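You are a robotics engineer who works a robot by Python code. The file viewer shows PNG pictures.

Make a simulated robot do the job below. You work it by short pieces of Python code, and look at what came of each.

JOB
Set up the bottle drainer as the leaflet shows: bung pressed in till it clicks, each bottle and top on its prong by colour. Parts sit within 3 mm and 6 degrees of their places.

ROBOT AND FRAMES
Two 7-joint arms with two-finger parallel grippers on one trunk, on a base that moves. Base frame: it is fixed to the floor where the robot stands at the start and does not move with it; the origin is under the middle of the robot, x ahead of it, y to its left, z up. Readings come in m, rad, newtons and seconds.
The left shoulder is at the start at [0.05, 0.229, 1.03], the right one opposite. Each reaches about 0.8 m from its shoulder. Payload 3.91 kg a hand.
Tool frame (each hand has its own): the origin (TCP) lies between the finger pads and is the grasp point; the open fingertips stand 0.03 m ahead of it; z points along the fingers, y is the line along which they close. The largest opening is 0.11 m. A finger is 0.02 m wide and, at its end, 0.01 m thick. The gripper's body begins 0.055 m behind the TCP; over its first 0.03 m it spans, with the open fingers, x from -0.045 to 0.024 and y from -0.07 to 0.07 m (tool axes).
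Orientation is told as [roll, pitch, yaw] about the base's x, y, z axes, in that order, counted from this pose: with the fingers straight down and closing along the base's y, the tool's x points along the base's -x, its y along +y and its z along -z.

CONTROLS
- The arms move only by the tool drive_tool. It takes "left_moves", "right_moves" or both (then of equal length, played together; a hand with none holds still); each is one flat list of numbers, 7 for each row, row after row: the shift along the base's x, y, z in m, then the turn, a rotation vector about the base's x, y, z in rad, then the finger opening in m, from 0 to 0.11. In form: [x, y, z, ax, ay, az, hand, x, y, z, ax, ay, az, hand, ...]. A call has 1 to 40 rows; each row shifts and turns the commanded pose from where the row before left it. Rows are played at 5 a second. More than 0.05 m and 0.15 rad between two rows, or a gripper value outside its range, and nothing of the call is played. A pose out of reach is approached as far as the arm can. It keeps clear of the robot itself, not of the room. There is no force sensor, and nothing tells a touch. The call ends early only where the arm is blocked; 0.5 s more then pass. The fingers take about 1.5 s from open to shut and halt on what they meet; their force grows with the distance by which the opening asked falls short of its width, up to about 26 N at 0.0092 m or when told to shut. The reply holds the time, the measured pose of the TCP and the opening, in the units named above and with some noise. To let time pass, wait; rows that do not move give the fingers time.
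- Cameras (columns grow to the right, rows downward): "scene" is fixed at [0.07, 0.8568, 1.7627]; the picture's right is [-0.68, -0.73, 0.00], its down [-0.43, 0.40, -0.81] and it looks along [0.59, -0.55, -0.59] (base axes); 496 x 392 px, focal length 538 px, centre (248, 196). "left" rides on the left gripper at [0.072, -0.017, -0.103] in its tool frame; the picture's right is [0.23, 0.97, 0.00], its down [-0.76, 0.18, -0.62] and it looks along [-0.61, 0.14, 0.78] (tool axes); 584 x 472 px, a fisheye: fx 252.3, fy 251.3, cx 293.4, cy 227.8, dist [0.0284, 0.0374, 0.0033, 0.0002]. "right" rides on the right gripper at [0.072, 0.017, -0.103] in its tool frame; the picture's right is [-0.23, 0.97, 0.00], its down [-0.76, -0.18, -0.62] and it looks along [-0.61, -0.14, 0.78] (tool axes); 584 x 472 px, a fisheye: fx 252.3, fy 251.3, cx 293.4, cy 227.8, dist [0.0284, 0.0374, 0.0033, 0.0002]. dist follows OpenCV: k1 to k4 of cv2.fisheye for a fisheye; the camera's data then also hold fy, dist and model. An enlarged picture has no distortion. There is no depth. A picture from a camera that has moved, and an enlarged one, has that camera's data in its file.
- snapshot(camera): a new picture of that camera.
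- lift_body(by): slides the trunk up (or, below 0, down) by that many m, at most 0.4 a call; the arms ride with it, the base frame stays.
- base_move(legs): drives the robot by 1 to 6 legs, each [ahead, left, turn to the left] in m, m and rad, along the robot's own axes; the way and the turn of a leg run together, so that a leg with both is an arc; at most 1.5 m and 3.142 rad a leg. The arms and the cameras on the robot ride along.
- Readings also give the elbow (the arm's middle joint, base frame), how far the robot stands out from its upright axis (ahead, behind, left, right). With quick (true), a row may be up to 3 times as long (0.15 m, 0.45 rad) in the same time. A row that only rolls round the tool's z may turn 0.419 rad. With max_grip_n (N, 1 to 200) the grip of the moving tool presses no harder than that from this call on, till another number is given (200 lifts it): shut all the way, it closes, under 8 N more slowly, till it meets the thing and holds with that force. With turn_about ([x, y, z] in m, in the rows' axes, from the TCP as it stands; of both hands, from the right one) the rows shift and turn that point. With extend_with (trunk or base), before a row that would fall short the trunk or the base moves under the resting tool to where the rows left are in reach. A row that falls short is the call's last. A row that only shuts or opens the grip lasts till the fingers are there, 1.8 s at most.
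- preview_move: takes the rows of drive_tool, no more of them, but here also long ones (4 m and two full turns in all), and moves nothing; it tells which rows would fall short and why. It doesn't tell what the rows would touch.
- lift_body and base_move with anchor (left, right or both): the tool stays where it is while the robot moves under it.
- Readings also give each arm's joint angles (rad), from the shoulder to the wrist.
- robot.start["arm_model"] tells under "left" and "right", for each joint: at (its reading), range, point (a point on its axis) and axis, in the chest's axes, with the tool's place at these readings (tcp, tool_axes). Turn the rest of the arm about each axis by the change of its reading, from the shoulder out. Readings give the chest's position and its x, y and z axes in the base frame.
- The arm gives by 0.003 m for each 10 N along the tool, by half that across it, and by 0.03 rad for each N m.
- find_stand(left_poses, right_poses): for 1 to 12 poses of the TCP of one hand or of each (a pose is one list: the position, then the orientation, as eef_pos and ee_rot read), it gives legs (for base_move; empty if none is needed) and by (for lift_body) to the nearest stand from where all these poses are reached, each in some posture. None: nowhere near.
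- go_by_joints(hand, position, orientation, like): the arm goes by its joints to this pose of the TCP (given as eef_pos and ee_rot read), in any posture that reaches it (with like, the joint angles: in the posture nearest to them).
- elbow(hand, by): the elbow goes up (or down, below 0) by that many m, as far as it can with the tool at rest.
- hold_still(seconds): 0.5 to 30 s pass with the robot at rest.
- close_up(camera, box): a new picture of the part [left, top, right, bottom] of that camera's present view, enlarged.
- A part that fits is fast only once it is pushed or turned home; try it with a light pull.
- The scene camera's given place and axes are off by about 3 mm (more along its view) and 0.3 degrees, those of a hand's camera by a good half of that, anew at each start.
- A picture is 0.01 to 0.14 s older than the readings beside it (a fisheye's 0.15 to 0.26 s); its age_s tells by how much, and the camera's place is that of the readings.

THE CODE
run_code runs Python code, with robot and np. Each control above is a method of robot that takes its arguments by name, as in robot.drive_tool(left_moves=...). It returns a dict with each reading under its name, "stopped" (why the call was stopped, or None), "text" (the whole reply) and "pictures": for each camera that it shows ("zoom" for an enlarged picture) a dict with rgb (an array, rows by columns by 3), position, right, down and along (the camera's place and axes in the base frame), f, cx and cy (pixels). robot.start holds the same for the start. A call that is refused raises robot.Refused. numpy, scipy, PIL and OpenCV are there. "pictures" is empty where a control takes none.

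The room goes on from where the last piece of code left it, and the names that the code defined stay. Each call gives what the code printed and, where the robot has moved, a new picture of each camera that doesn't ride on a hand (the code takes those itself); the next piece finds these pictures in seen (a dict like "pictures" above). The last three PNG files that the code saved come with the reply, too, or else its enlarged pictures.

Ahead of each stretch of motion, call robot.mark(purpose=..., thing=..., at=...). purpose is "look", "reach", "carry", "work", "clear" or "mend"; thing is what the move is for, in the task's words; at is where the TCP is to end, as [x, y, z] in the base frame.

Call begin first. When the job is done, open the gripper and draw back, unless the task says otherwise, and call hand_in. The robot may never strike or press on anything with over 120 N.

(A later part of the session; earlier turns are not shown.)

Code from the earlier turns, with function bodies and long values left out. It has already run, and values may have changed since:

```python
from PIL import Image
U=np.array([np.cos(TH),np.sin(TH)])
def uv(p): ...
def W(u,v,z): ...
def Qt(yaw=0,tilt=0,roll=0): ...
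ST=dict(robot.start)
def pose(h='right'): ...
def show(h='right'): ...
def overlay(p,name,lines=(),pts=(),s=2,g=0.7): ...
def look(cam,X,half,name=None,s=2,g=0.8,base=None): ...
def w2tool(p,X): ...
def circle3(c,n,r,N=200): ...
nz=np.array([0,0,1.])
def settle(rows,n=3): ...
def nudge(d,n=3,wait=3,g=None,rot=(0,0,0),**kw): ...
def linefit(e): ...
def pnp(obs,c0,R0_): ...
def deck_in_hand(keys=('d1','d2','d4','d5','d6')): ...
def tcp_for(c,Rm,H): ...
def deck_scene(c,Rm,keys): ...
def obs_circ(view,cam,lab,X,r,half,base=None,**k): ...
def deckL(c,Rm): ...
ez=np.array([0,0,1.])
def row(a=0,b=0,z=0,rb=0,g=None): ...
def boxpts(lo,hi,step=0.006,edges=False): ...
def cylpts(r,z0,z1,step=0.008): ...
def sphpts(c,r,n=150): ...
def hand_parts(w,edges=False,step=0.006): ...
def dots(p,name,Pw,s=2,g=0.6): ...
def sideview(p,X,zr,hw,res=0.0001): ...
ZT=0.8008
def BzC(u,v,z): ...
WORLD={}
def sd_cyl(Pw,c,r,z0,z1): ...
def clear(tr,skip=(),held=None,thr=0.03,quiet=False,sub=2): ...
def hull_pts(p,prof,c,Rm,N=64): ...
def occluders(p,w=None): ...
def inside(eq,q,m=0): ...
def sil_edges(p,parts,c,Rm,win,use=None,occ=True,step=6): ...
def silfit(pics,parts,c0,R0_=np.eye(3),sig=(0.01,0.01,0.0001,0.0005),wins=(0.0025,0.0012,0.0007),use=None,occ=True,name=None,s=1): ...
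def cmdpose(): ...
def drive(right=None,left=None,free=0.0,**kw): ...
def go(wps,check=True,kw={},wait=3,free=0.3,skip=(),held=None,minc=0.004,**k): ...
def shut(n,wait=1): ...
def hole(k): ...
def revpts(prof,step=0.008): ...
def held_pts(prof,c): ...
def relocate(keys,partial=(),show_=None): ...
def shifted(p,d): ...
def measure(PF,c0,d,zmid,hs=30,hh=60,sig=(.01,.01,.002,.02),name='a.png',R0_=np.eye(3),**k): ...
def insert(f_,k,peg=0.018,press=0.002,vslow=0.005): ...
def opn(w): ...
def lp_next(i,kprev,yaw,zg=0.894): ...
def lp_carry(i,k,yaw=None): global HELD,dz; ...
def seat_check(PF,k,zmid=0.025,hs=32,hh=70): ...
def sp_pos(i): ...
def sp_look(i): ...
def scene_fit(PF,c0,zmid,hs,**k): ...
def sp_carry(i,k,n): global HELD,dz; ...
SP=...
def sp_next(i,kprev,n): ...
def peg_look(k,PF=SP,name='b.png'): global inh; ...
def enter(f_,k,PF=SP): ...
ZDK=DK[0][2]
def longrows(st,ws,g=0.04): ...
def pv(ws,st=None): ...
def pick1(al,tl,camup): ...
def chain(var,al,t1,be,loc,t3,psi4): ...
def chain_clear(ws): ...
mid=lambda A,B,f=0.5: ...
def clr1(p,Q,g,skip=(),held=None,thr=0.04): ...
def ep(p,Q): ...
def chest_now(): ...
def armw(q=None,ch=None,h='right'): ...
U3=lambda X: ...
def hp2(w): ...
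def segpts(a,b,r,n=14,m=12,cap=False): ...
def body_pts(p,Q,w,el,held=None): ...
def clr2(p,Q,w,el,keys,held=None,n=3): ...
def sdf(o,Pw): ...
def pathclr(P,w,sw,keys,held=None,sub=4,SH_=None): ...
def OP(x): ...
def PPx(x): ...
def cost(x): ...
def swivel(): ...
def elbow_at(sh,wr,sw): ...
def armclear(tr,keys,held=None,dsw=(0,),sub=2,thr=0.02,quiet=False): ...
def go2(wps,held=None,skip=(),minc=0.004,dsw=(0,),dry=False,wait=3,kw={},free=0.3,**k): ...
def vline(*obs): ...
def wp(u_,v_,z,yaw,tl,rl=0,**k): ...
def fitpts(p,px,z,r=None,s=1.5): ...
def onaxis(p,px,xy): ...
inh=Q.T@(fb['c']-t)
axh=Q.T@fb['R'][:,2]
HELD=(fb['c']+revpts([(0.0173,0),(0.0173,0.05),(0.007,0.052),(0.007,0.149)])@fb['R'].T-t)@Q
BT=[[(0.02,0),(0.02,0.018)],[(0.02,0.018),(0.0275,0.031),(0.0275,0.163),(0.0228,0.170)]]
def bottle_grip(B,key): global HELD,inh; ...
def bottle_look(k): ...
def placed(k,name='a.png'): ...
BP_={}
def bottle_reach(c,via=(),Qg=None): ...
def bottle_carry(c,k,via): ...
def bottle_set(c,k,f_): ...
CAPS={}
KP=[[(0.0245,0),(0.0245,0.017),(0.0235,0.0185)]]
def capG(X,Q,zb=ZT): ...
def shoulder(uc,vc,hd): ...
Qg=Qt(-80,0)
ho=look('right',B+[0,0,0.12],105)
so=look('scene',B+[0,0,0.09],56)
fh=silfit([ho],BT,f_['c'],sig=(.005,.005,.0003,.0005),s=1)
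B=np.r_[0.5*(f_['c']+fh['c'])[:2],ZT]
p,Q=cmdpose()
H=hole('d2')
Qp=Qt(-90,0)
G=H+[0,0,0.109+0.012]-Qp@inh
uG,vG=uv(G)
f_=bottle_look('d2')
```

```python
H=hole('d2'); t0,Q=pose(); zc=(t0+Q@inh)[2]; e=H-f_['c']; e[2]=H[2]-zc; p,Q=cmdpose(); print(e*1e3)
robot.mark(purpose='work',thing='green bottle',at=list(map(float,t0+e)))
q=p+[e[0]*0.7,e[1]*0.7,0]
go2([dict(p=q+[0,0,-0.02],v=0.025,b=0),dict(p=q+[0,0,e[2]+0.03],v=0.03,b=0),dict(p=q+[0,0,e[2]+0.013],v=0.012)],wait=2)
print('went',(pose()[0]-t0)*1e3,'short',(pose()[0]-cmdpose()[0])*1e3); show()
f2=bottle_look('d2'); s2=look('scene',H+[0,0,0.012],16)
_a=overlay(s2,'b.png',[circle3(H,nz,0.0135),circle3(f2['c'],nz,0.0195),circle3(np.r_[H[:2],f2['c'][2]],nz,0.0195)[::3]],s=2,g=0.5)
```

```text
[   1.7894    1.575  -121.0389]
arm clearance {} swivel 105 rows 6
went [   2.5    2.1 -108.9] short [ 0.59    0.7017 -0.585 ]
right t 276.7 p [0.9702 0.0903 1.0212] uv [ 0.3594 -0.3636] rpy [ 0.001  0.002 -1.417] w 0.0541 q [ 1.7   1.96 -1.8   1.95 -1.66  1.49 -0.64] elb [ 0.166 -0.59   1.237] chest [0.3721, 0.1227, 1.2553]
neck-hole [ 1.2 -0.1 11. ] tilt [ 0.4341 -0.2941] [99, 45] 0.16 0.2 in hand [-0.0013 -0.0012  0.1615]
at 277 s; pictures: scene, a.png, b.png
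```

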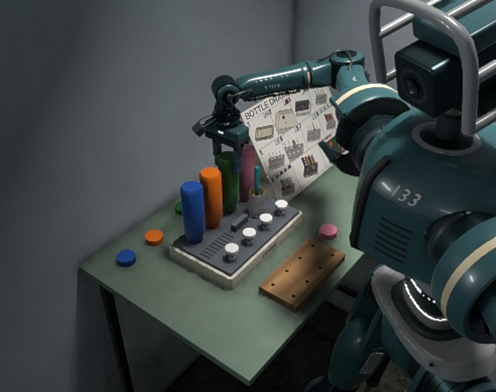

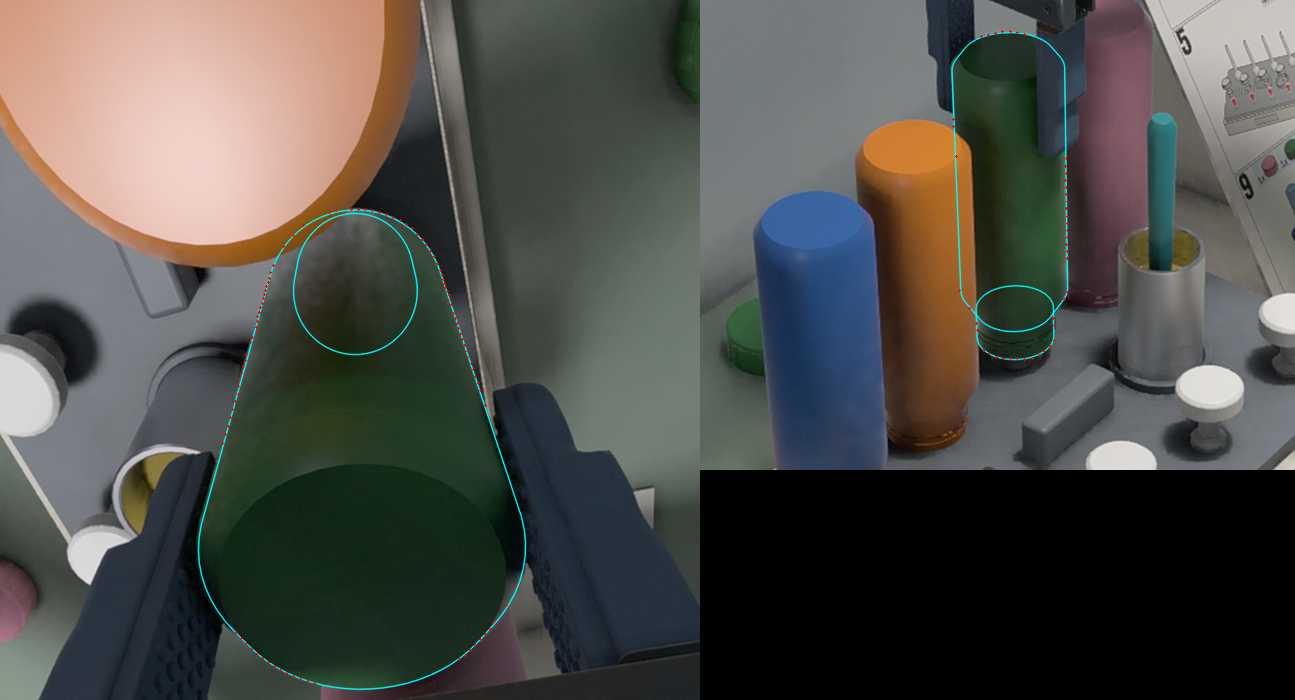

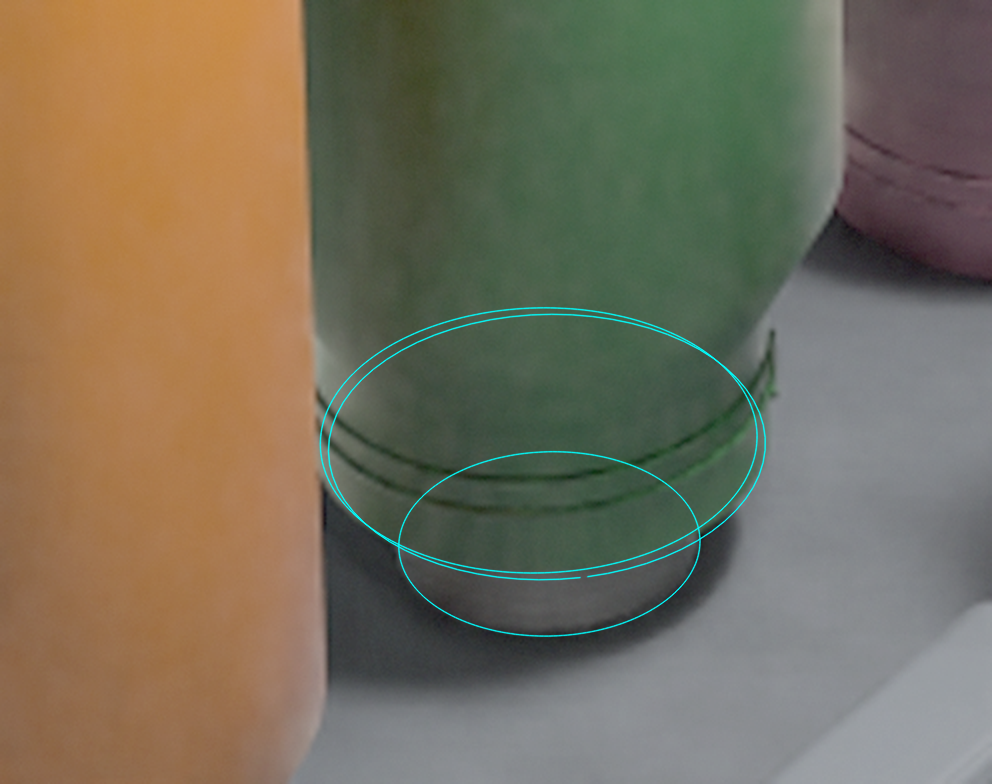

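```python
t0=pose()[0]; d=cmdpose()[0]-t0; zc=(t0+pose()[1]@inh)[2]
nudge([-0.0007,-0.0001,H[2]-zc-0.0003-0.5*d[2]],n=3,wait=2)
print('went',(pose()[0]-t0)*1e3,'of',(H[2]-zc)*1e3,'short',(pose()[0]-cmdpose()[0])*1e3)
p,Q=cmdpose(); robot.mark(purpose='clear',thing='green bottle',at=[float(p[0]),float(p[1]),1.075])
opn(0.070); WORLD['pl_green']=('cyl',H[:2],0.0278,ZDK,ZDK+0.171)
placed('d2')
sw,sh=swivel(); print(sw)
ZK=ZDK+0.019
for c,k in (('green','d6'),('pink','d7'),('orange','d5'),('blue','d4')):
    B=np.r_[CAPS[c][:2],ZT]; sr=look('scene',B+[0,0,0.01],20); f_=silfit([sr],KP,B,s=1); print(c,U3(f_['c']),f_['n'],f_['res'])
    if c!='green': CAPS[c]=f_['c']
    for tl in (0,5,10,15):
        out=[]
        for X,zb,skip in ((CAPS[c],ZT,('cap_'+c,'table')),(hole(k),ZK,('L'+k,'table'))):
            res=[]
            for yaw in range(-140,31,10):
                Q_=Qt(yaw,tl); p_=capG(X,Q_,zb); wr=p_-0.19*Q_[:,2]; d=np.linalg.norm(wr-sh)
                if not 0.255<d<0.587: continue
                o=clr2(p_,Q_,0.062,elbow_at(sh,wr,75),[x for x in WORLD if x not in skip],n=1); res.append((min(o[0][0],0.03),yaw))
            out.append(' '.join('%d:%d'%(y,c_*1e3) for c_,y in res if c_>0.011))
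        print('  tilt',tl,'pick',out[0],'\n          place',out[1])
```

```text
went [ -1.   -1.  -11.8] of -12.138882791764672 short [ 0.29   -0.1983  0.3464]
d2 neck-hole [-0.8  0.7  0.7] tilt [ 0.1075 -0.3555] [111, 42] 0.14 -0.17
86.81247273175751
green [ 0.5064 -0.3317  0.8008] [66] 0.085
  tilt 0 pick -30:12 -20:12 -10:13 0:15 10:13 20:12 30:12 
          place -50:11 -40:14 -30:15 -20:13 -10:11 0:13 10:12
  tilt 5 pick -40:12 -30:18 -20:19 -10:17 0:18 10:16 20:13 30:14 
          place -50:12 -40:16 -30:17 -20:13 -10:12 0:13 10:12 20:11
  tilt 10 pick -50:11 -40:17 -30:19 -20:13 
          place -50:12 -40:16 -30:16 -20:12 -10:11 0:14 10:12 20:11
  tilt 15 pick -60:11 -50:16 -40:16 -30:12 
          place -80:11 -70:11 -60:11 -50:13 -40:16 -30:15 -20:11 -10:11 0:14 10:12
pink [ 0.1173 -0.4992  0.8008] [115] 0.122
  tilt 0 pick -140:21 -130:26 -120:30 -110:30 -100:30 -90:30 -80:30 -70:30 -60:30 -50:28 -40:22 -30:18 -20:16 -10:16 0:17 10:16 20:16 30:18 
          place -100:15 -10:12 0:13 10:11 20:12 30:14
  tilt 5 pick -140:20 -130:25 -120:30 -110:30 -100:30 -90:30 -80:30 -70:30 -60:30 -50:27 -40:21 -30:17 -20:16 -10:16 0:17 10:16 20:17 30:19 
          place -110:12 -10:12 0:13 10:13 20:14 30:17
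  tilt 10 pick -140:20 -130:24 -120:29 -110:30 -100:30 -90:30 -80:30 -70:30 -60:30 -50:26 -40:20 -30:17 -20:15 -10:15 0:17 10:17 20:18 30:20 
          place -10:11 0:14 10:14 20:14 30:16
  tilt 15 pick -140:19 -130:22 -120:27 -110:30 -100:30 -90:30 -80:30 -70:30 -60:30 -50:24 -40:19 -30:16 -20:15 -10:15 0:17 10:18 20:19 30:21 
          place -10:11 0:14 10:14 20:14 30:16
orange [ 0.476  -0.1848  0.8008] [113] 0.108
  tilt 0 pick -120:14 -110:27 -100:29 -90:29 -80:29 -70:29 -60:29 -50:29 -40:29 -30:29 -20:29 -10:29 0:19 
          place -140:13 -130:14 -120:11 -70:14 -60:20 -50:22 -40:22 -30:18 -20:13 -10:12 0:13 10:12 20:13 30:16
  tilt 5 pick -110:23 -100:28 -90:27 -80:26 -70:25 -60:24 -50:23 -40:22 -30:21 -20:21 -10:20 0:14 
          place -70:13 -60:20 -50:22 -40:22 -30:17 -20:13 -10:12 0:13 10:12 20:12 30:15
  tilt 10 pick -110:19 -100:26 -90:25 -80:23 -70:21 -60:18 -50:16 -40:14 -30:12 
          place -70:13 -60:20 -50:22 -40:22 -30:16 -20:12 -10:11 0:14 10:12 20:11 30:14
  tilt 15 pick -90:24 -80:22 -70:18 -60:15 -50:11 
          place -90:11 -70:14 -60:20 -50:22 -40:20 -30:15 -20:11 -10:11 0:14 10:12 20:11 30:13
blue [ 0.4741 -0.0831  0.8008] [119] 0.115
  tilt 0 pick  
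          place -140:13 -130:22 -120:22 -110:22 -100:22 -90:22 -80:22 -70:22 -60:22 -50:22 -40:22 -30:18 -20:13 -10:12 0:13 10:12 20:13 30:16
  tilt 5 pick -30:30 -20:30 -10:30 0:30 10:30 20:30 30:30 
          place -140:15 -130:22 -120:22 -110:22 -100:22 -90:22 -80:22 -70:22 -60:22 -50:22 -40:22 -30:18 -20:15 -10:13 0:13 10:12 20:12 30:15
  tilt 10 pick -40:30 -30:30 -20:30 -10:30 0:30 10:28 20:26 30:25 
          place -140:16 -130:22 -120:22 -110:22 -100:22 -90:22 -80:22 -70:22 -60:22 -50:22 -40:22 -30:18 -20:14 -10:14 0:14 10:12 20:11 30:14
  tilt 15 pick -40:30 -30:30 -20:30 -10:30 0:26 10:21 20:18 30:15 
          place -140:17 -130:16 -120:21 -110:22 -100:22 -90:22 -80:22 -70:22 -60:22 -50:22 -40:22 -30:18 -20:14 -10:14 0:15 10:12 20:11 30:13
at 278 s; pictures: scene, a.png
```

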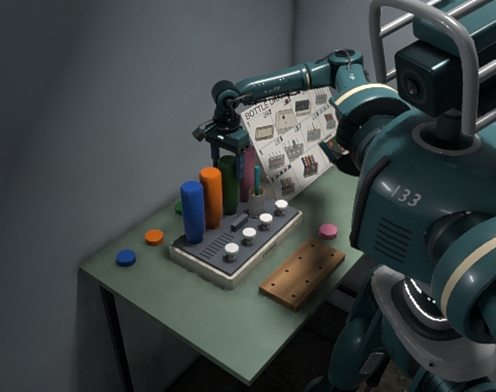

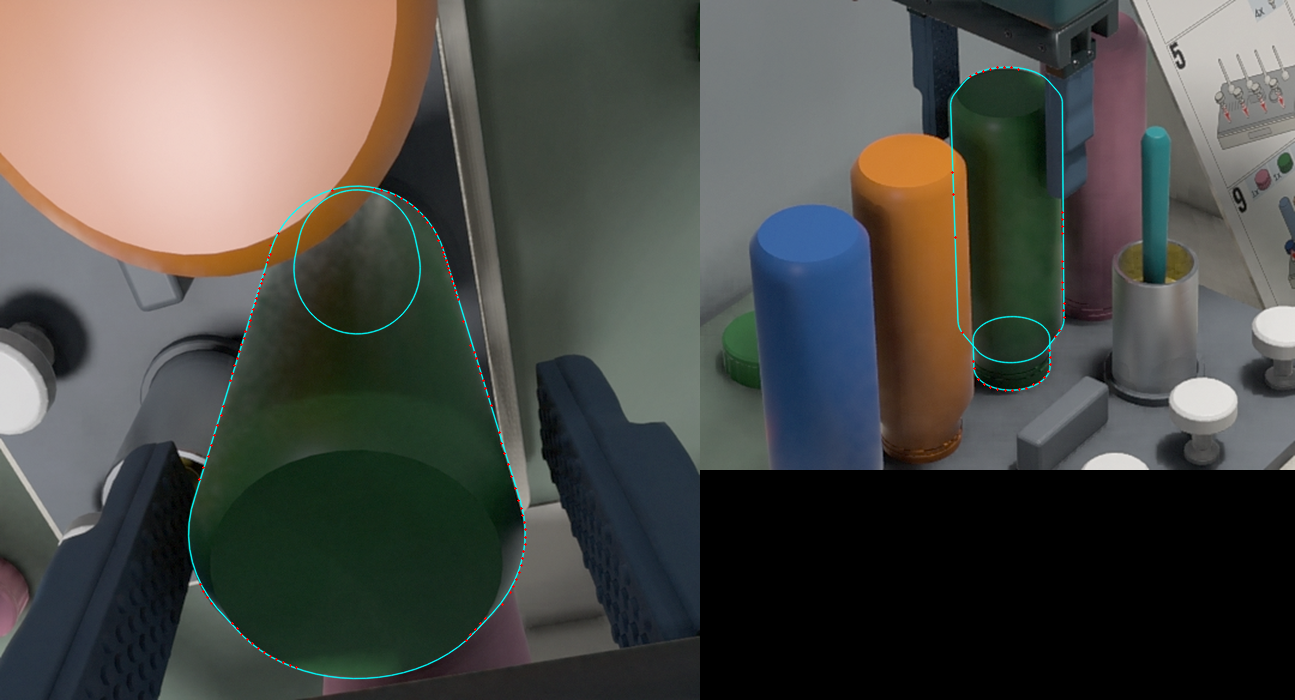

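```python
for c in CAPS: WORLD['cap_'+c]=('cyl',CAPS[c][:2],0.025,ZT,0.8195)
def cap_look(c,name='a.png'):
    B=np.r_[CAPS[c][:2],ZT]; hr=look('right',B+[0,0,0.01],62)
    f_=silfit([hr],KP,B,s=1.3,name=name,sig=(.005,.005,.0002,.0005),wins=(0.004,0.0025,0.0012,0.0007)); print(c,U3(f_['c']),U3(B),f_['n'],f_['res'],f_['grow']); return f_
c='green'; Qk=Qt(-28,6); Gk=capG(CAPS[c],Qk); print(U3(Gk))
p,Q=cmdpose()
robot.mark(purpose='reach',thing='green top',at=list(map(float,Gk)))
wk=[dict(p=np.r_[p[:2],1.075],v=0.028,b=0.015),dict(p=np.r_[Gk[:2],1.045]-0.008*np.r_[U,0],Q=Qt(-36,6),g=0.064,b=0.04),dict(p=np.r_[Gk[:2],0.96],Q=Qk,b=0.02),dict(p=Gk+[0,0,0.04],v=0.025)]
go2(wk+[dict(p=Gk)],dry=True,dsw=(0,15),skip=('table',))
go2(wk,dsw=(0,15),minc=0.005); show(); print(swivel())
fk_=cap_look(c)
go2([dict(p=Gk)],dry=True,skip=('table',))
```

```text
[ 0.5044 -0.3304  0.8342]
arm clearance {'pl_green': (0.0044, 'fore', 19), 'cap_green': (0.007, 'fing', 18)} swivel 87 rows 19
arm clearance {'pl_green': (0.0064, 'fing', 0)} swivel 87 rows 18
right t 282.7 p [1.1097 0.1451 0.8731] uv [ 0.5057 -0.3308] rpy [-0.003 -0.102 -0.337] w 0.0652 q [ 1.26  1.37 -1.89  1.13 -1.45  0.94 -1.95] elb [ 0.273 -0.456  1.226] chest [0.3733, 0.1231, 1.2556]
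(np.float64(60.20222930023475), array([0.5992, 0.0608, 1.2556]))
green [ 0.5069 -0.3318  0.802 ] [ 0.5065 -0.3315  0.8008] [171] 0.135 -0.01
arm clearance {'cap_green': (0.007, 'fing', 2)} swivel 60 rows 3
at 283 s; pictures: scene, a.png
```

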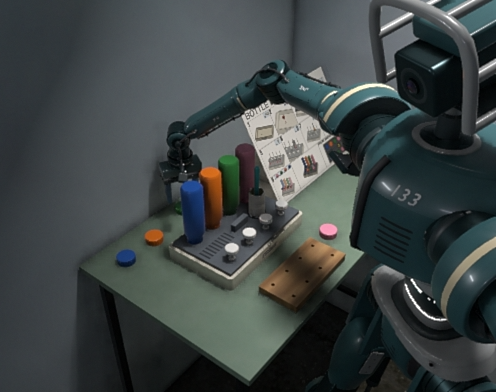

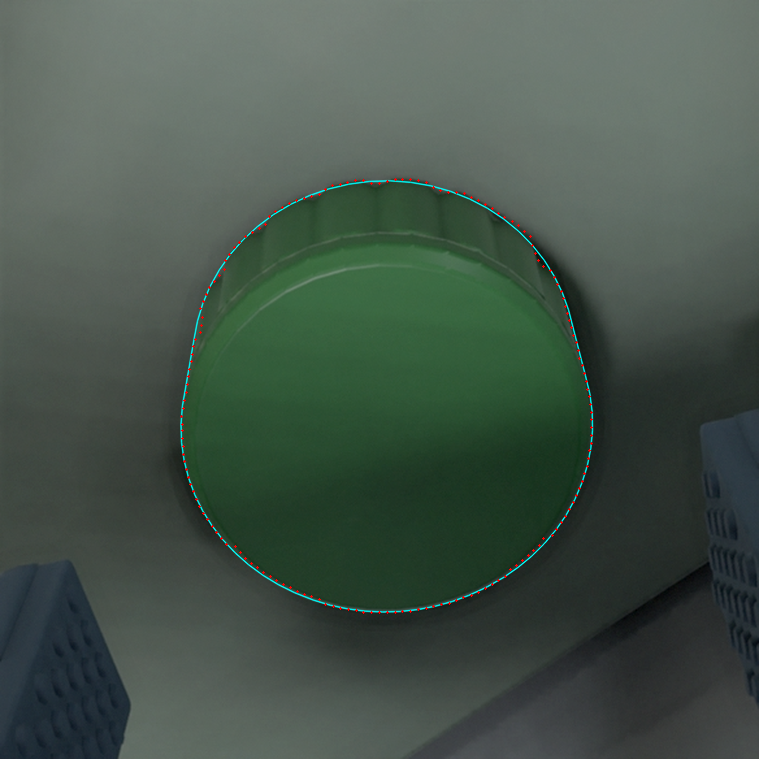

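```python
KPP=[(0.0245,0),(0.0245,0.0185)]
def cap_grip(c,f_):
    global inh,axh,HELD
    X=0.5*(f_['c']+CAPS[c]) if c=='green' else f_['c']
    WORLD['cap_'+c]=('cyl',X[:2],0.025,ZT,0.8195)
    p,Q=cmdpose(); G=capG(X,Q); d=p-pose()[0]; d[2]=0
    go2([dict(p=G+0.5*d,v=0.018)],skip=('table',),minc=0.002,wait=2)
    shut(7,wait=1); show()
    if not 0.045<ST['right_gripper_width']<0.052: raise RuntimeError('grip')
    t,Q=pose(); hr=look('right',np.r_[X[:2],ZT+0.01],70)
    f2=silfit([hr],KP,np.r_[X[:2],ZT],s=1.2,name='c.png',sig=(.005,.005,.0001,.01)); inh=w2tool(hr,f2['c']); axh=Q.T@ez
    print('in hand',inh,np.degrees(f2['R'][:2,2]),f2['n'],f2['res'],f2['grow'])
    if f2['n'][0]<60 or abs(inh[1])>0.0015: raise RuntimeError('fit')
    HELD=inh+revpts(KPP)@Q; WORLD.pop('cap_'+c)
def head_pos(k):
    H=hole(k); sp=look('scene',H+[0,0,0.02],20); fs=silfit([sp],SP[:3],H,s=1,sig=(0.0005,0.0005,0.0005,0.05)); return fs
def cap_hover(k,yaw,tl):
    Qp=Qt(yaw,tl); return hole(k)+[0,0,0.0355+0.009]-Qp@inh,Qp
def cap_check(k):
    H=hole(k); t,Q=pose(); c0=t+Q@inh
    hr=look('right',H+[0,0,0.04],66); sr=look('scene',H+[0,0,0.035],20)
    f_=silfit([hr,sr],KP,c0,s=1.2,sig=(.004,.004,.001,.02)); print('cap-hole',np.round((f_['c']-H)*1e3,1),'tilt',np.degrees(f_['R'][:2,2]),f_['n'],f_['res'],f_['grow'],'in hand',w2tool(hr,f_['c']))
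    Ls=[circle3(H,nz,0.009),circle3(H+[0,0,0.0248],nz,0.0169),circle3(H+[0,0,0.0335],nz,0.0169),circle3(f_['c'],f_['R'][:,2],0.0245)]
    Image.fromarray(np.hstack([overlay(hr,None,Ls,s=1.5,g=0.6),np.pad(overlay(sr,None,Ls,s=2,g=0.6),((0,876-784),(0,0),(0,0)))])).save('b.png'); Image.fromarray(f_['img']).save('a.png'); return f_
cap_grip('green',fk_)
p,Q=cmdpose(); G,Qp=cap_hover('d6',-35,6)
robot.mark(purpose='carry',thing='green top',at=list(map(float,G-[0,0,0.0255])))
go2([dict(p=p+[0,0,0.04],v=0.02,b=0.02),dict(p=W(0.49,-0.331,1.09),b=0.05),dict(p=W(0.225,-0.35,1.09),Q=Qp,b=0.05),dict(p=G+[0,0,0.035],b=0.02),dict(p=G,v=0.018)],held=HELD,skip=('table',),minc=0.006); show()
f_=cap_check('d6')
```

```text
arm clearance {'cap_green': (0.0069, 'fing', 2)} swivel 60 rows 3
right t 285.6 p [1.1077 0.1461 0.8336] uv [ 0.5038 -0.3295] rpy [-0.003 -0.102 -0.337] w 0.048 q [ 1.23  1.28 -2.    1.03 -1.33  0.83 -2.  ] elb [ 0.279 -0.433  1.21 ] chest [0.3728, 0.1227, 1.2535]
in hand [ 0.0002 -0.      0.0333] [-0.0665  2.36  ] [125] 0.099 0.13
arm clearance {'Ld6': (0.0113, 'held', 20)} swivel 52 rows 20
PREVIEW: right hand would fall short: row 15 (row 15: joint 4 at its end (1 is at the shoulder); short by 0.007 m and 0.0 rad; another posture of the arm reaches the last pose; with extend_with the robot looks for a place from which the rows are in reach)
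Traceback (most recent call last):
  File "code151", line 28, in <module>
    go2([dict(p=p+[0,0,0.04],v=0.02,b=0.02),dict(p=W(0.49,-0.331,1.09),b=0.05),dict(p=W(0.225,-0.35,1.09),Q=Qp,b=0.05),dict(p=G+[0,0,0.035],b=0.02),dict(p=G,v=0.018)],held=HELD,skip=('table',),minc=0.006); show()
    ~~~^^^^^^^^^^^^^^^^^^^^^^^^^^^^^^^^^^^^^^^^^^^^^^^^^^^^^^^^^^^^^^^^^^^^^^^^^^^^^^^^^^^^^^^^^^^^^^^^^^^^^^^^^^^^^^^^^^^^^^^^^^^^^^^^^^^^^^^^^^^^^^^^^^^^^^^^^^^^^^^^^^^^^^^^^^^^^^^^^^^^^^^^^^^^^^^^^^^^^
  File "code114", line 27, in go2
    if 'every row is in reach' not in t: print('PREVIEW:',t); raise RuntimeError('not in reach')
                                                              ^^^^^^^^^^^^^^^^^^^^^^^^^^^^^^^^^^
RuntimeError: not in reach
at 286 s; pictures: scene, c.png
```

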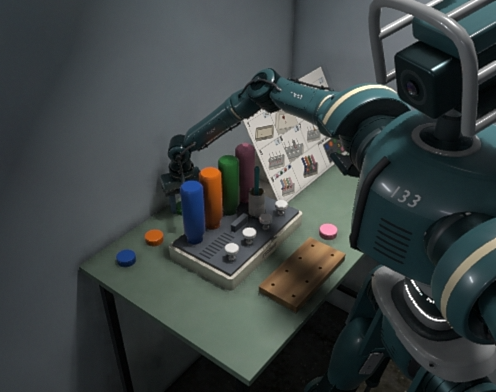

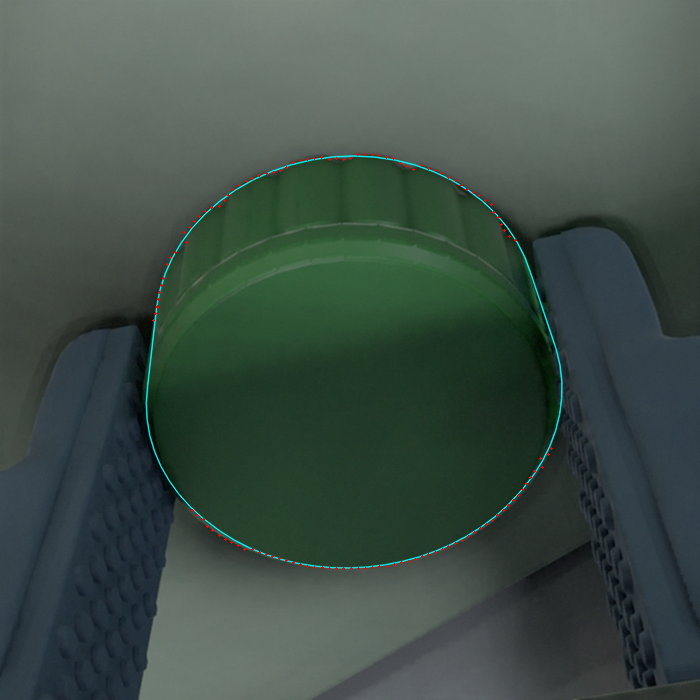

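```python
go2([dict(p=p+[0,0,0.04],v=0.02,b=0.02),dict(p=W(0.49,-0.331,1.09),b=0.05),dict(p=W(0.262,-0.325,1.09),Q=Qt(-33,0),b=0.04),dict(p=W(0.248,-0.345,0.985),Q=Qt(-35,2),b=0.02),dict(p=G+[0,0,0.018],Q=Qp,b=0.012),dict(p=G,v=0.018)],held=HELD,skip=('table',),minc=0.006); show()
f_=cap_check('d6')
```

```text
arm clearance {'Ld6': (0.0113, 'held', 19)} swivel 52 rows 19
right t 290.1 p [0.8456 0.0684 0.9269] uv [ 0.2329 -0.3661] rpy [ 0.003 -0.105 -0.452] w 0.048 q [ 1.6   2.1  -2.18  2.37 -2.13  1.22 -1.21] elb [ 0.122 -0.614  1.236] chest [0.3726, 0.1227, 1.2508]
cap-hole [ 0.9  0.  44.3] tilt [-1.2589 -0.1981] [130, 50] 0.077 0.28 in hand [-0.0002 -0.0001  0.034 ]
at 290 s; pictures: scene, b.png, a.png
```

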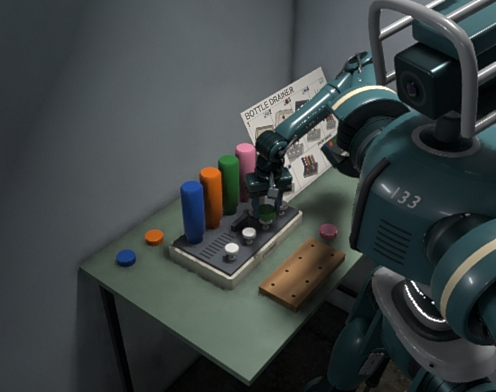

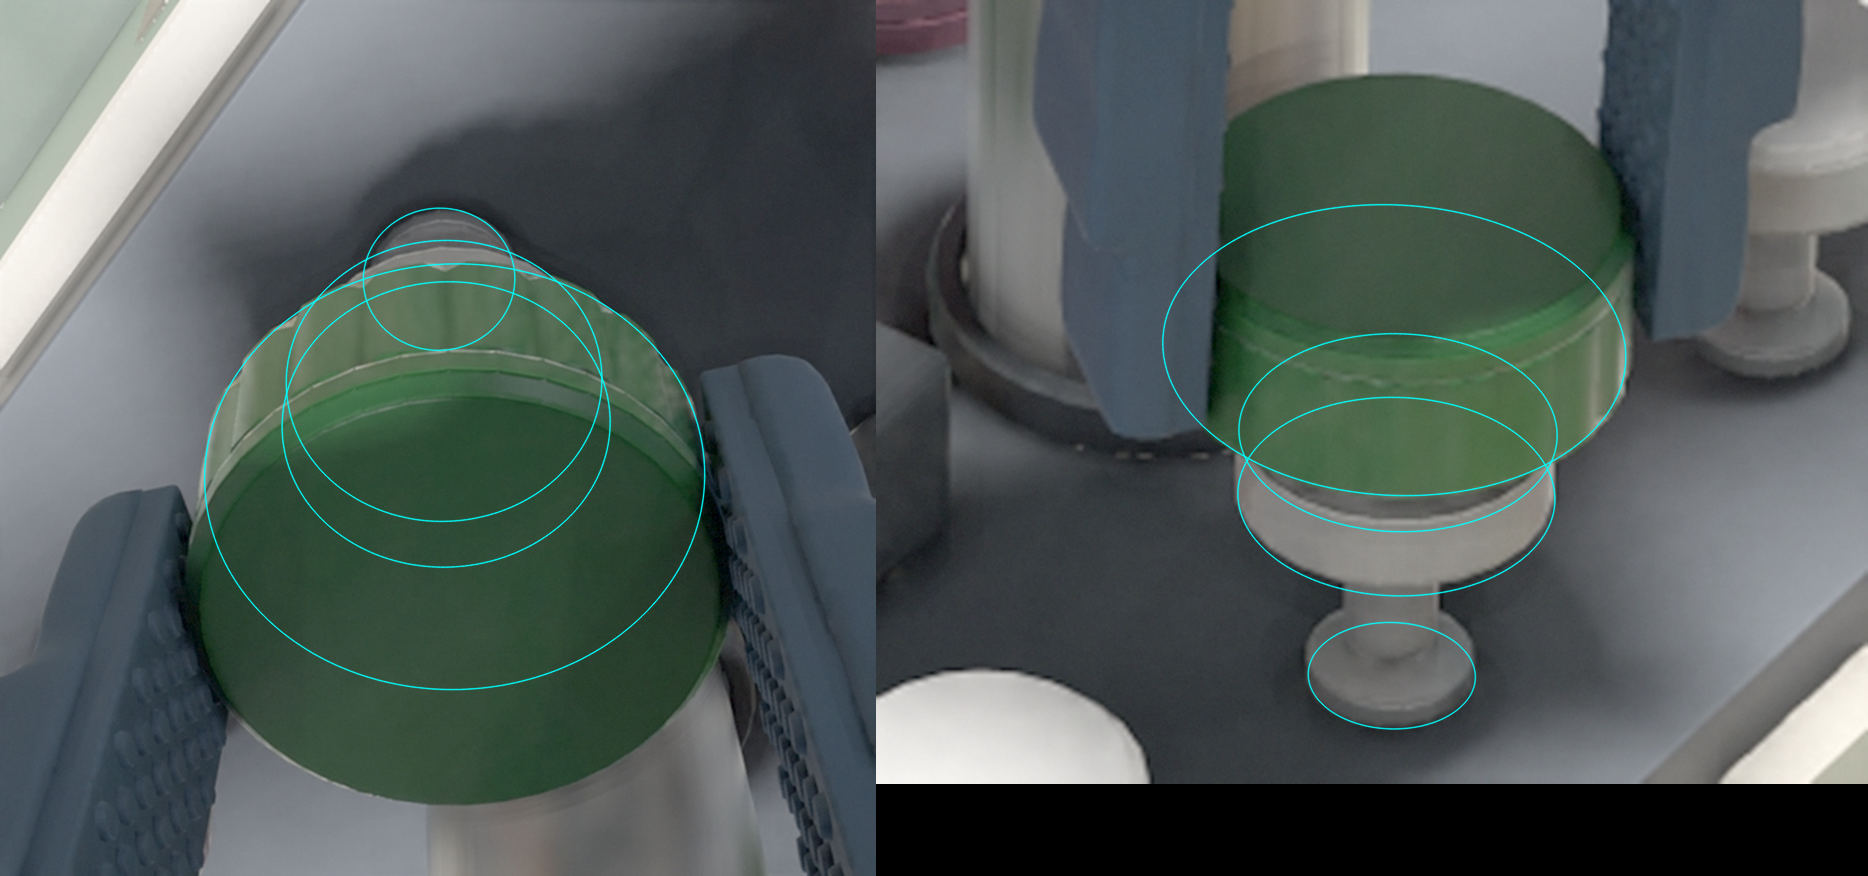

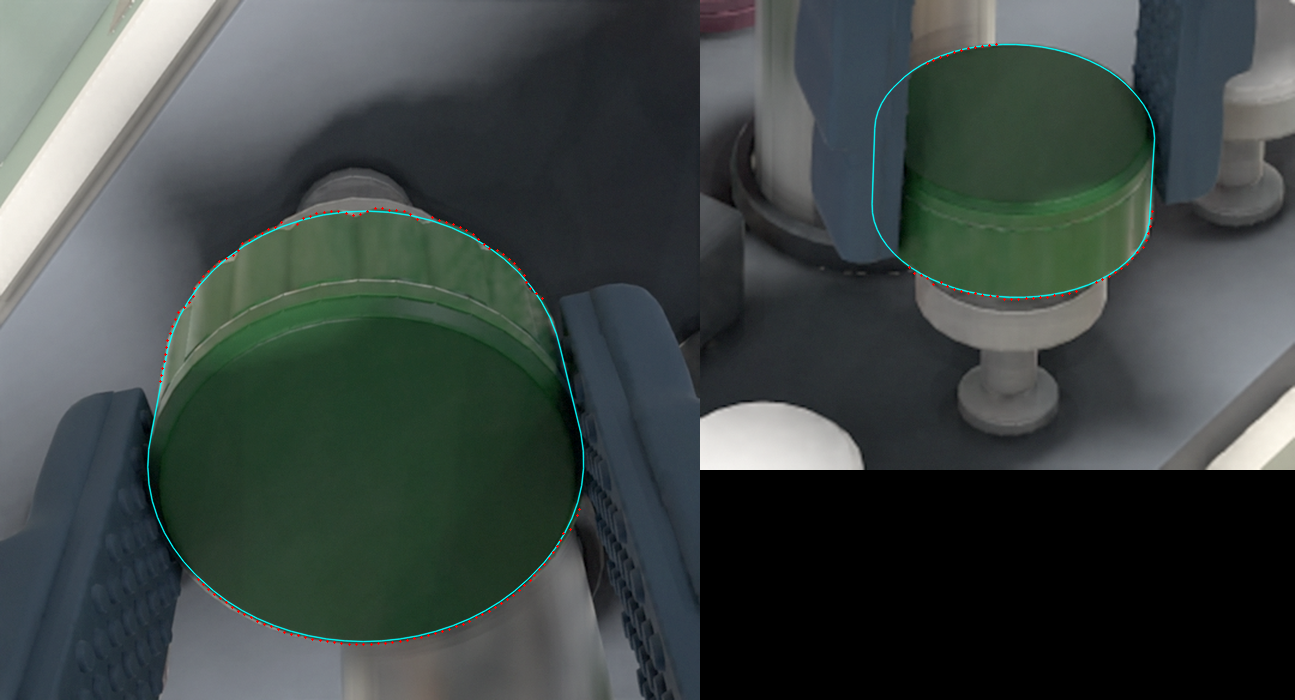

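```python
def cap_set(c,k,f_,zk=0.0197):
    H=hole(k); e=H+[0.0003,-0.0002,zk]-f_['c']; p,Q=cmdpose(); t0=pose()[0]; dz=(p-t0)[2]
    if np.linalg.norm(e[:2])>0.004: raise RuntimeError('off')
    robot.mark(purpose='work',thing=c+' top',at=list(map(float,t0+e)))
    z=e[2]-0.5*dz
    drive(right=settle(np.array([[e[0]*0.8,e[1]*0.8,0.3*z,0,0,0,0],[0,0,0.35*z,0,0,0,0],[0,0,0.22*z,0,0,0,0],[0,0,0.13*z,0,0,0,0]]),2))
    t=pose()[0]; print('went',(t-t0)*1e3,'of',e*1e3,'short',(t-cmdpose()[0])*1e3)
    f2=cap_check(k); e2=(f2['c']-H)*1e3
    if e2[2]>23 or np.linalg.norm(e2[:2])>2.0: raise RuntimeError('not seated')
    p,Q=cmdpose(); robot.mark(purpose='clear',thing=c+' top',at=[float(p[0]),float(p[1]),0.96])
    opn(0.060); WORLD['L'+k]=('cyl',H[:2],0.025,ZDK,ZDK+0.039)
    hr=look('right',H+[0,0,0.03],66); sr=look('scene',H+[0,0,0.025],20)
    f3=silfit([hr,sr],KP,f2['c'],s=1.2,sig=(.004,.004,.002,.03),name='c.png'); print('free: cap-hole',np.round((f3['c']-H)*1e3,1),'tilt',np.degrees(f3['R'][:2,2]),f3['n'],f3['res'],f3['grow']); return f3
f3=cap_set('green','d6',f_)
```

```text
went [ -0.6   0.3 -23.1] of [ -0.5626  -0.2097 -24.5963] short [0.0741 0.6423 1.7173]
cap-hole [-0.1  0.1 22.3] tilt [-0.8855  0.6372] [135, 51] 0.078 0.15 in hand [ 0.0001 -0.0001  0.0333]
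free: cap-hole [-0.7 -0.4 22.6] tilt [-0.0194  1.3269] [185, 66] 0.129 0.21
at 292 s; pictures: scene, b.png, a.png, c.png
```

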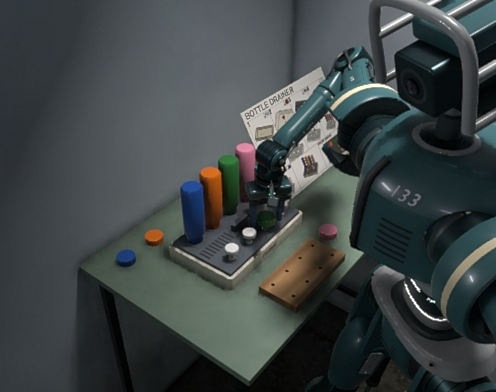

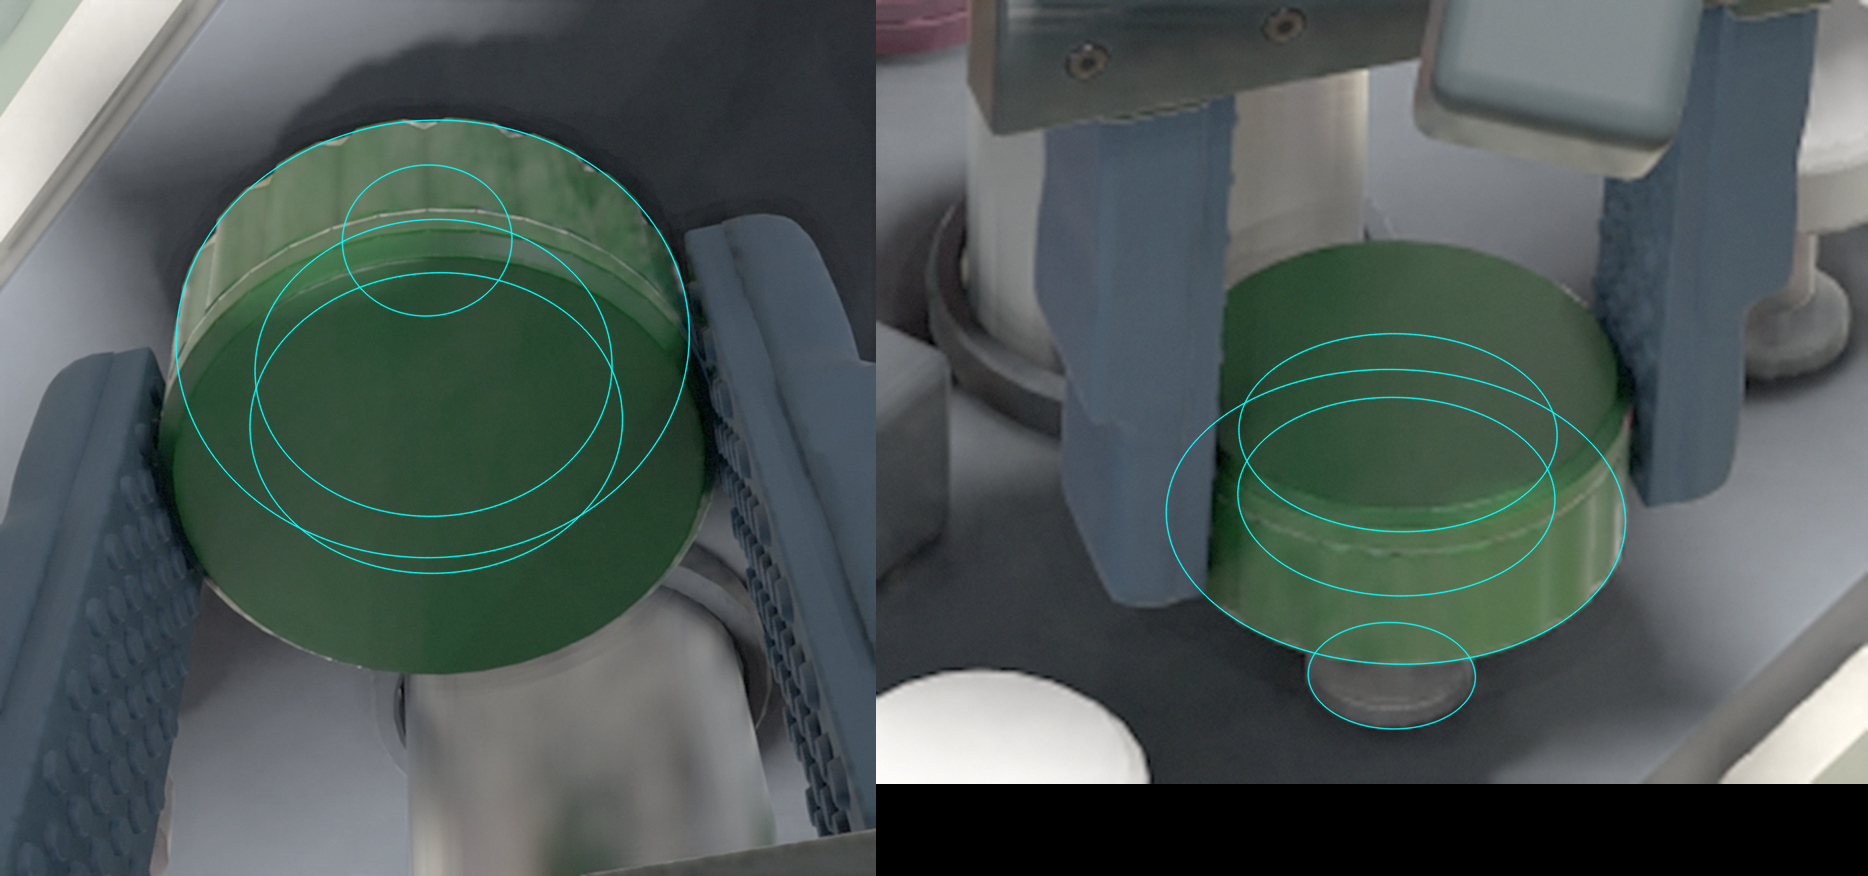

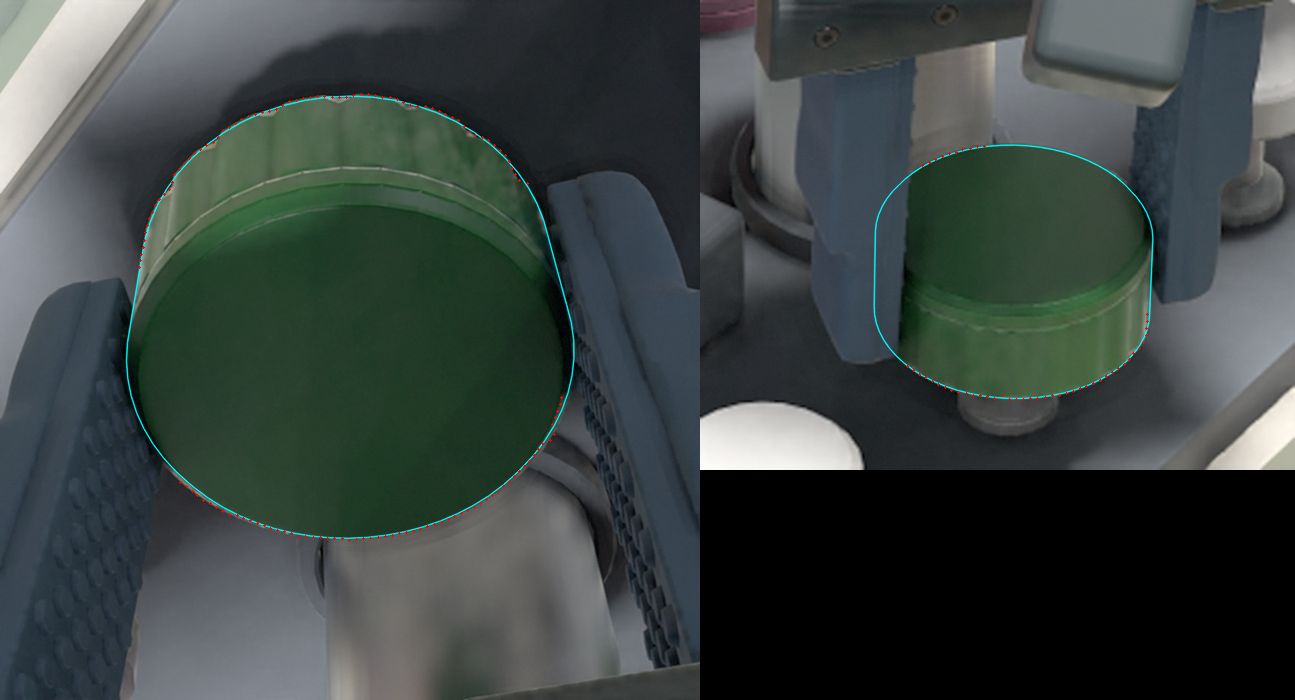

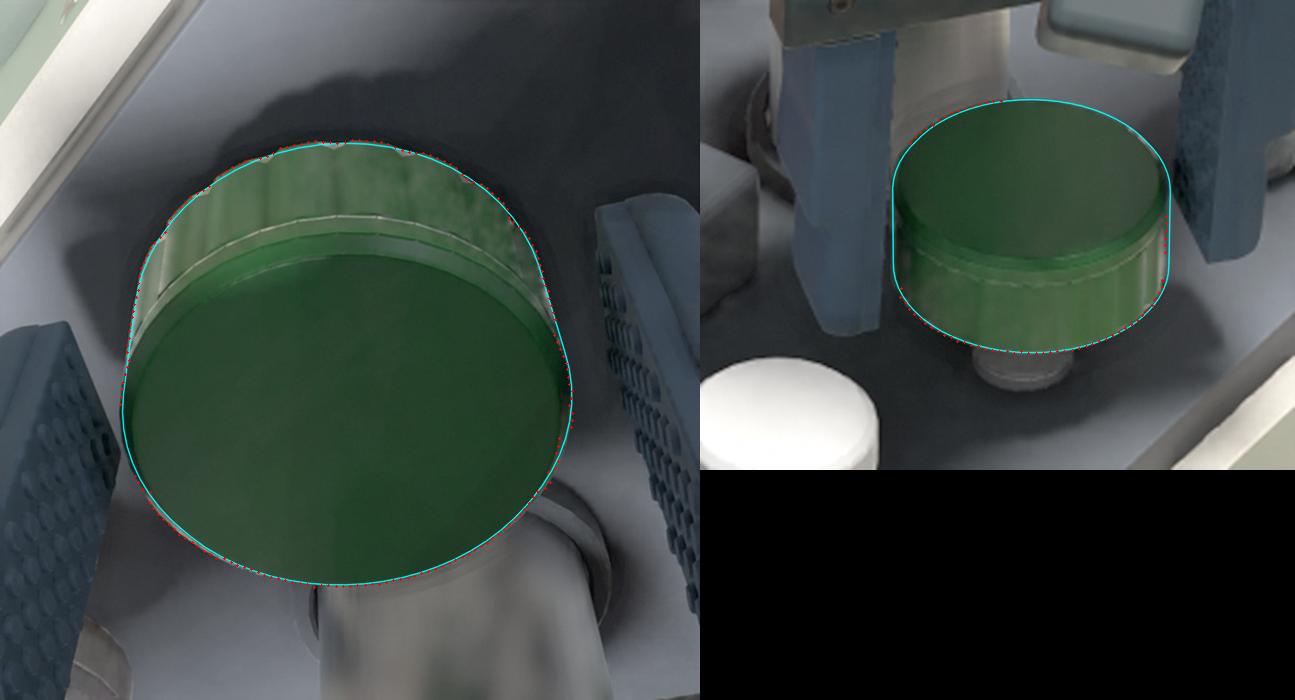

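```python
sw,sh=swivel(); print(sw)
ZK=ZDK+0.0215
for tl in (-5,0,5):
    res=[]
    for yaw in range(-130,46,5):
        Q_=Qt(yaw,tl); p_=capG(hole('d7'),Q_,ZK); wr=p_-0.19*Q_[:,2]; d=np.linalg.norm(wr-sh)
        o=clr2(p_,Q_,0.059,elbow_at(sh,wr,75),[x for x in WORLD if x not in ('Ld7','table')],n=1); res.append((o[0][0],yaw,o[0][1]))
    print(tl,' '.join('%d:%d(%s)'%(y,c_*1e3,n) for c_,y,n in res if c_>0.008))
p,Q=cmdpose()
for yaw in (-100,-40,0,30):
    Qk=Qt(yaw,0); Gk=capG(CAPS['pink'],Qk); Gp=capG(hole('d7'),Qk,ZK)
    print(yaw,pv([dict(p=p+[0,0,0.05]),dict(p=Gk+[0,0,0.09],Q=Qk),dict(p=Gk),dict(p=Gk+[0,0,0.1]),dict(p=Gp+[0,0,0.04]),dict(p=Gp)]))
```

```text
69.04095225057542
-5 -105:11(brush) -100:16(cup) -95:12(cup) -90:10(cup) -5:8(Ld6) 0:9(Ld6) 5:8(Ld6)
0 -110:9(brush) -105:14(brush) -100:16(cup) -95:12(brush) -5:8(Ld6) 0:8(Ld6) 5:8(Ld6) 25:8(Ld6) 30:10(Ld6) 35:12(Ld6) 40:14(brush) 45:14(brush)
5 -115:8(brush) -110:13(brush) -105:9(brush) -20:8(Ld6) 0:8(Ld6) 5:8(Ld6) 10:8(Ld6) 25:8(Ld6) 30:10(Ld6) 35:12(Ld6) 40:14(Ld6) 45:17(Ld6)
-100 OK
-40 OK
0 OK
30 OK
at 292 s; pictures: scene
```

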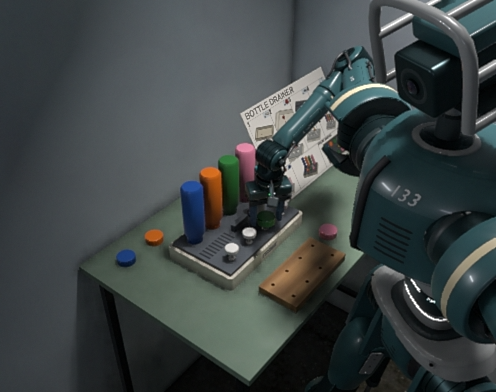

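```python
c='pink'; Qk=Qt(-100,0); Gk=capG(CAPS[c],Qk)
robot.mark(purpose='reach',thing='pink top',at=list(map(float,Gk)))
go2([dict(p=p+[0,0,0.045],v=0.02,b=0.015),dict(p=W(0.175,-0.44,0.95),Q=Qt(-62,2),g=0.063,b=0.04),dict(p=Gk+[0,0,0.07],Q=Qk,b=0.015),dict(p=Gk+[0,0,0.035],v=0.02)],minc=0.003,dsw=(0,15)); show()
fk_=cap_look(c)
```

```text
arm clearance {'Ld6': (0.0048, 'fing', 0), 'Ld5': (0.0197, 'fing', 0), 'cap_pink': (0.0199, 'fing', 15)} swivel 69 rows 15
right t 295.7 p [ 0.7526 -0.0821  0.8677] uv [ 0.118  -0.5006] rpy [ 0.002 -0.006 -1.595] w 0.0633 q [ 1.23  2.39 -2.47  2.3  -2.36  0.61 -0.25] elb [ 0.041 -0.638  1.315] chest [0.3713, 0.1244, 1.2544]
pink [ 0.1166 -0.4991  0.802 ] [ 0.1173 -0.4992  0.8008] [173] 0.069 0.01
at 296 s; pictures: scene, a.png
```

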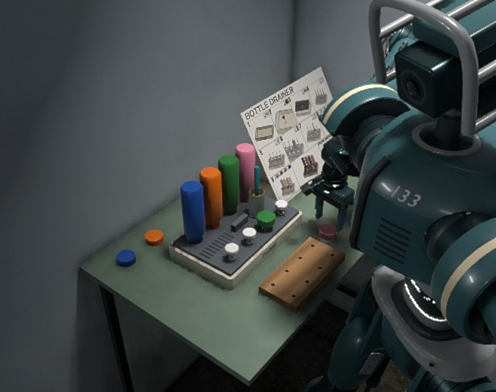

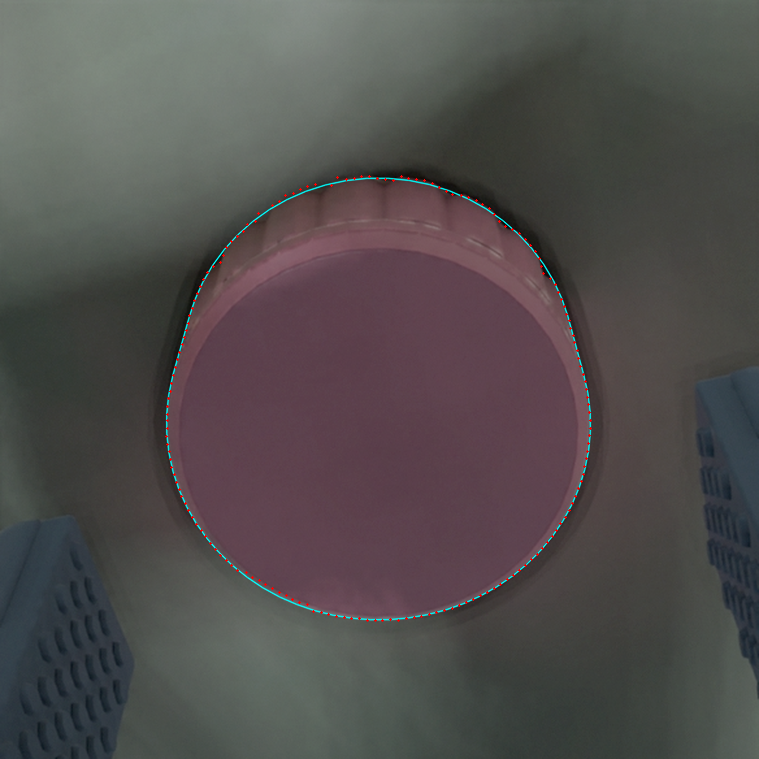

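```python
cap_grip('pink',fk_)
p,Q=cmdpose(); G,Qp=cap_hover('d7',-100,0)
robot.mark(purpose='carry',thing='pink top',at=list(map(float,G-[0,0,0.023])))
go2([dict(p=p+[0,0,0.10],v=0.025,b=0.06),dict(p=G+[0,0,0.012],Q=Qp,b=0.01),dict(p=G,v=0.018)],held=HELD,skip=('table',),minc=0.006); show()
f_=cap_check('d7')
```

```text
arm clearance {'cap_pink': (0.0062, 'fing', 1)} swivel 33 rows 3
right t 298.7 p [ 0.7508 -0.0806  0.8336] uv [ 0.1164 -0.4989] rpy [ 0.004 -0.002 -1.592] w 0.0475 q [ 1.07  2.06 -2.56  2.22 -2.83  0.44  0.42] elb [ 0.135 -0.604  1.306] chest [0.3727, 0.1221, 1.2522]
in hand [-0.0001  0.0001  0.033 ] [-0.0507 -0.0496] [125] 0.105 0.19
arm clearance {'Ld7': (0.0113, 'held', 9), 'brush': (0.0163, 'palm', 9), 'cup': (0.0168, 'fing', 9)} swivel 11 rows 9
right t 301.3 p [ 0.862  -0.0062  0.9261] uv [ 0.2377 -0.4424] rpy [-0.006  0.001 -1.593] w 0.0475 q [-0.12  2.18 -1.27  2.23 -1.83  0.14 -0.03] elb [ 0.215 -0.473  1.413] chest [0.3724, 0.1222, 1.2523]
cap-hole [-0.2 -0.7 43.8] tilt [1.105  1.2291] [132, 44] 0.096 0.33 in hand [-0.0006 -0.0001  0.0337]
at 301 s; pictures: scene, c.png, b.png, a.png
```

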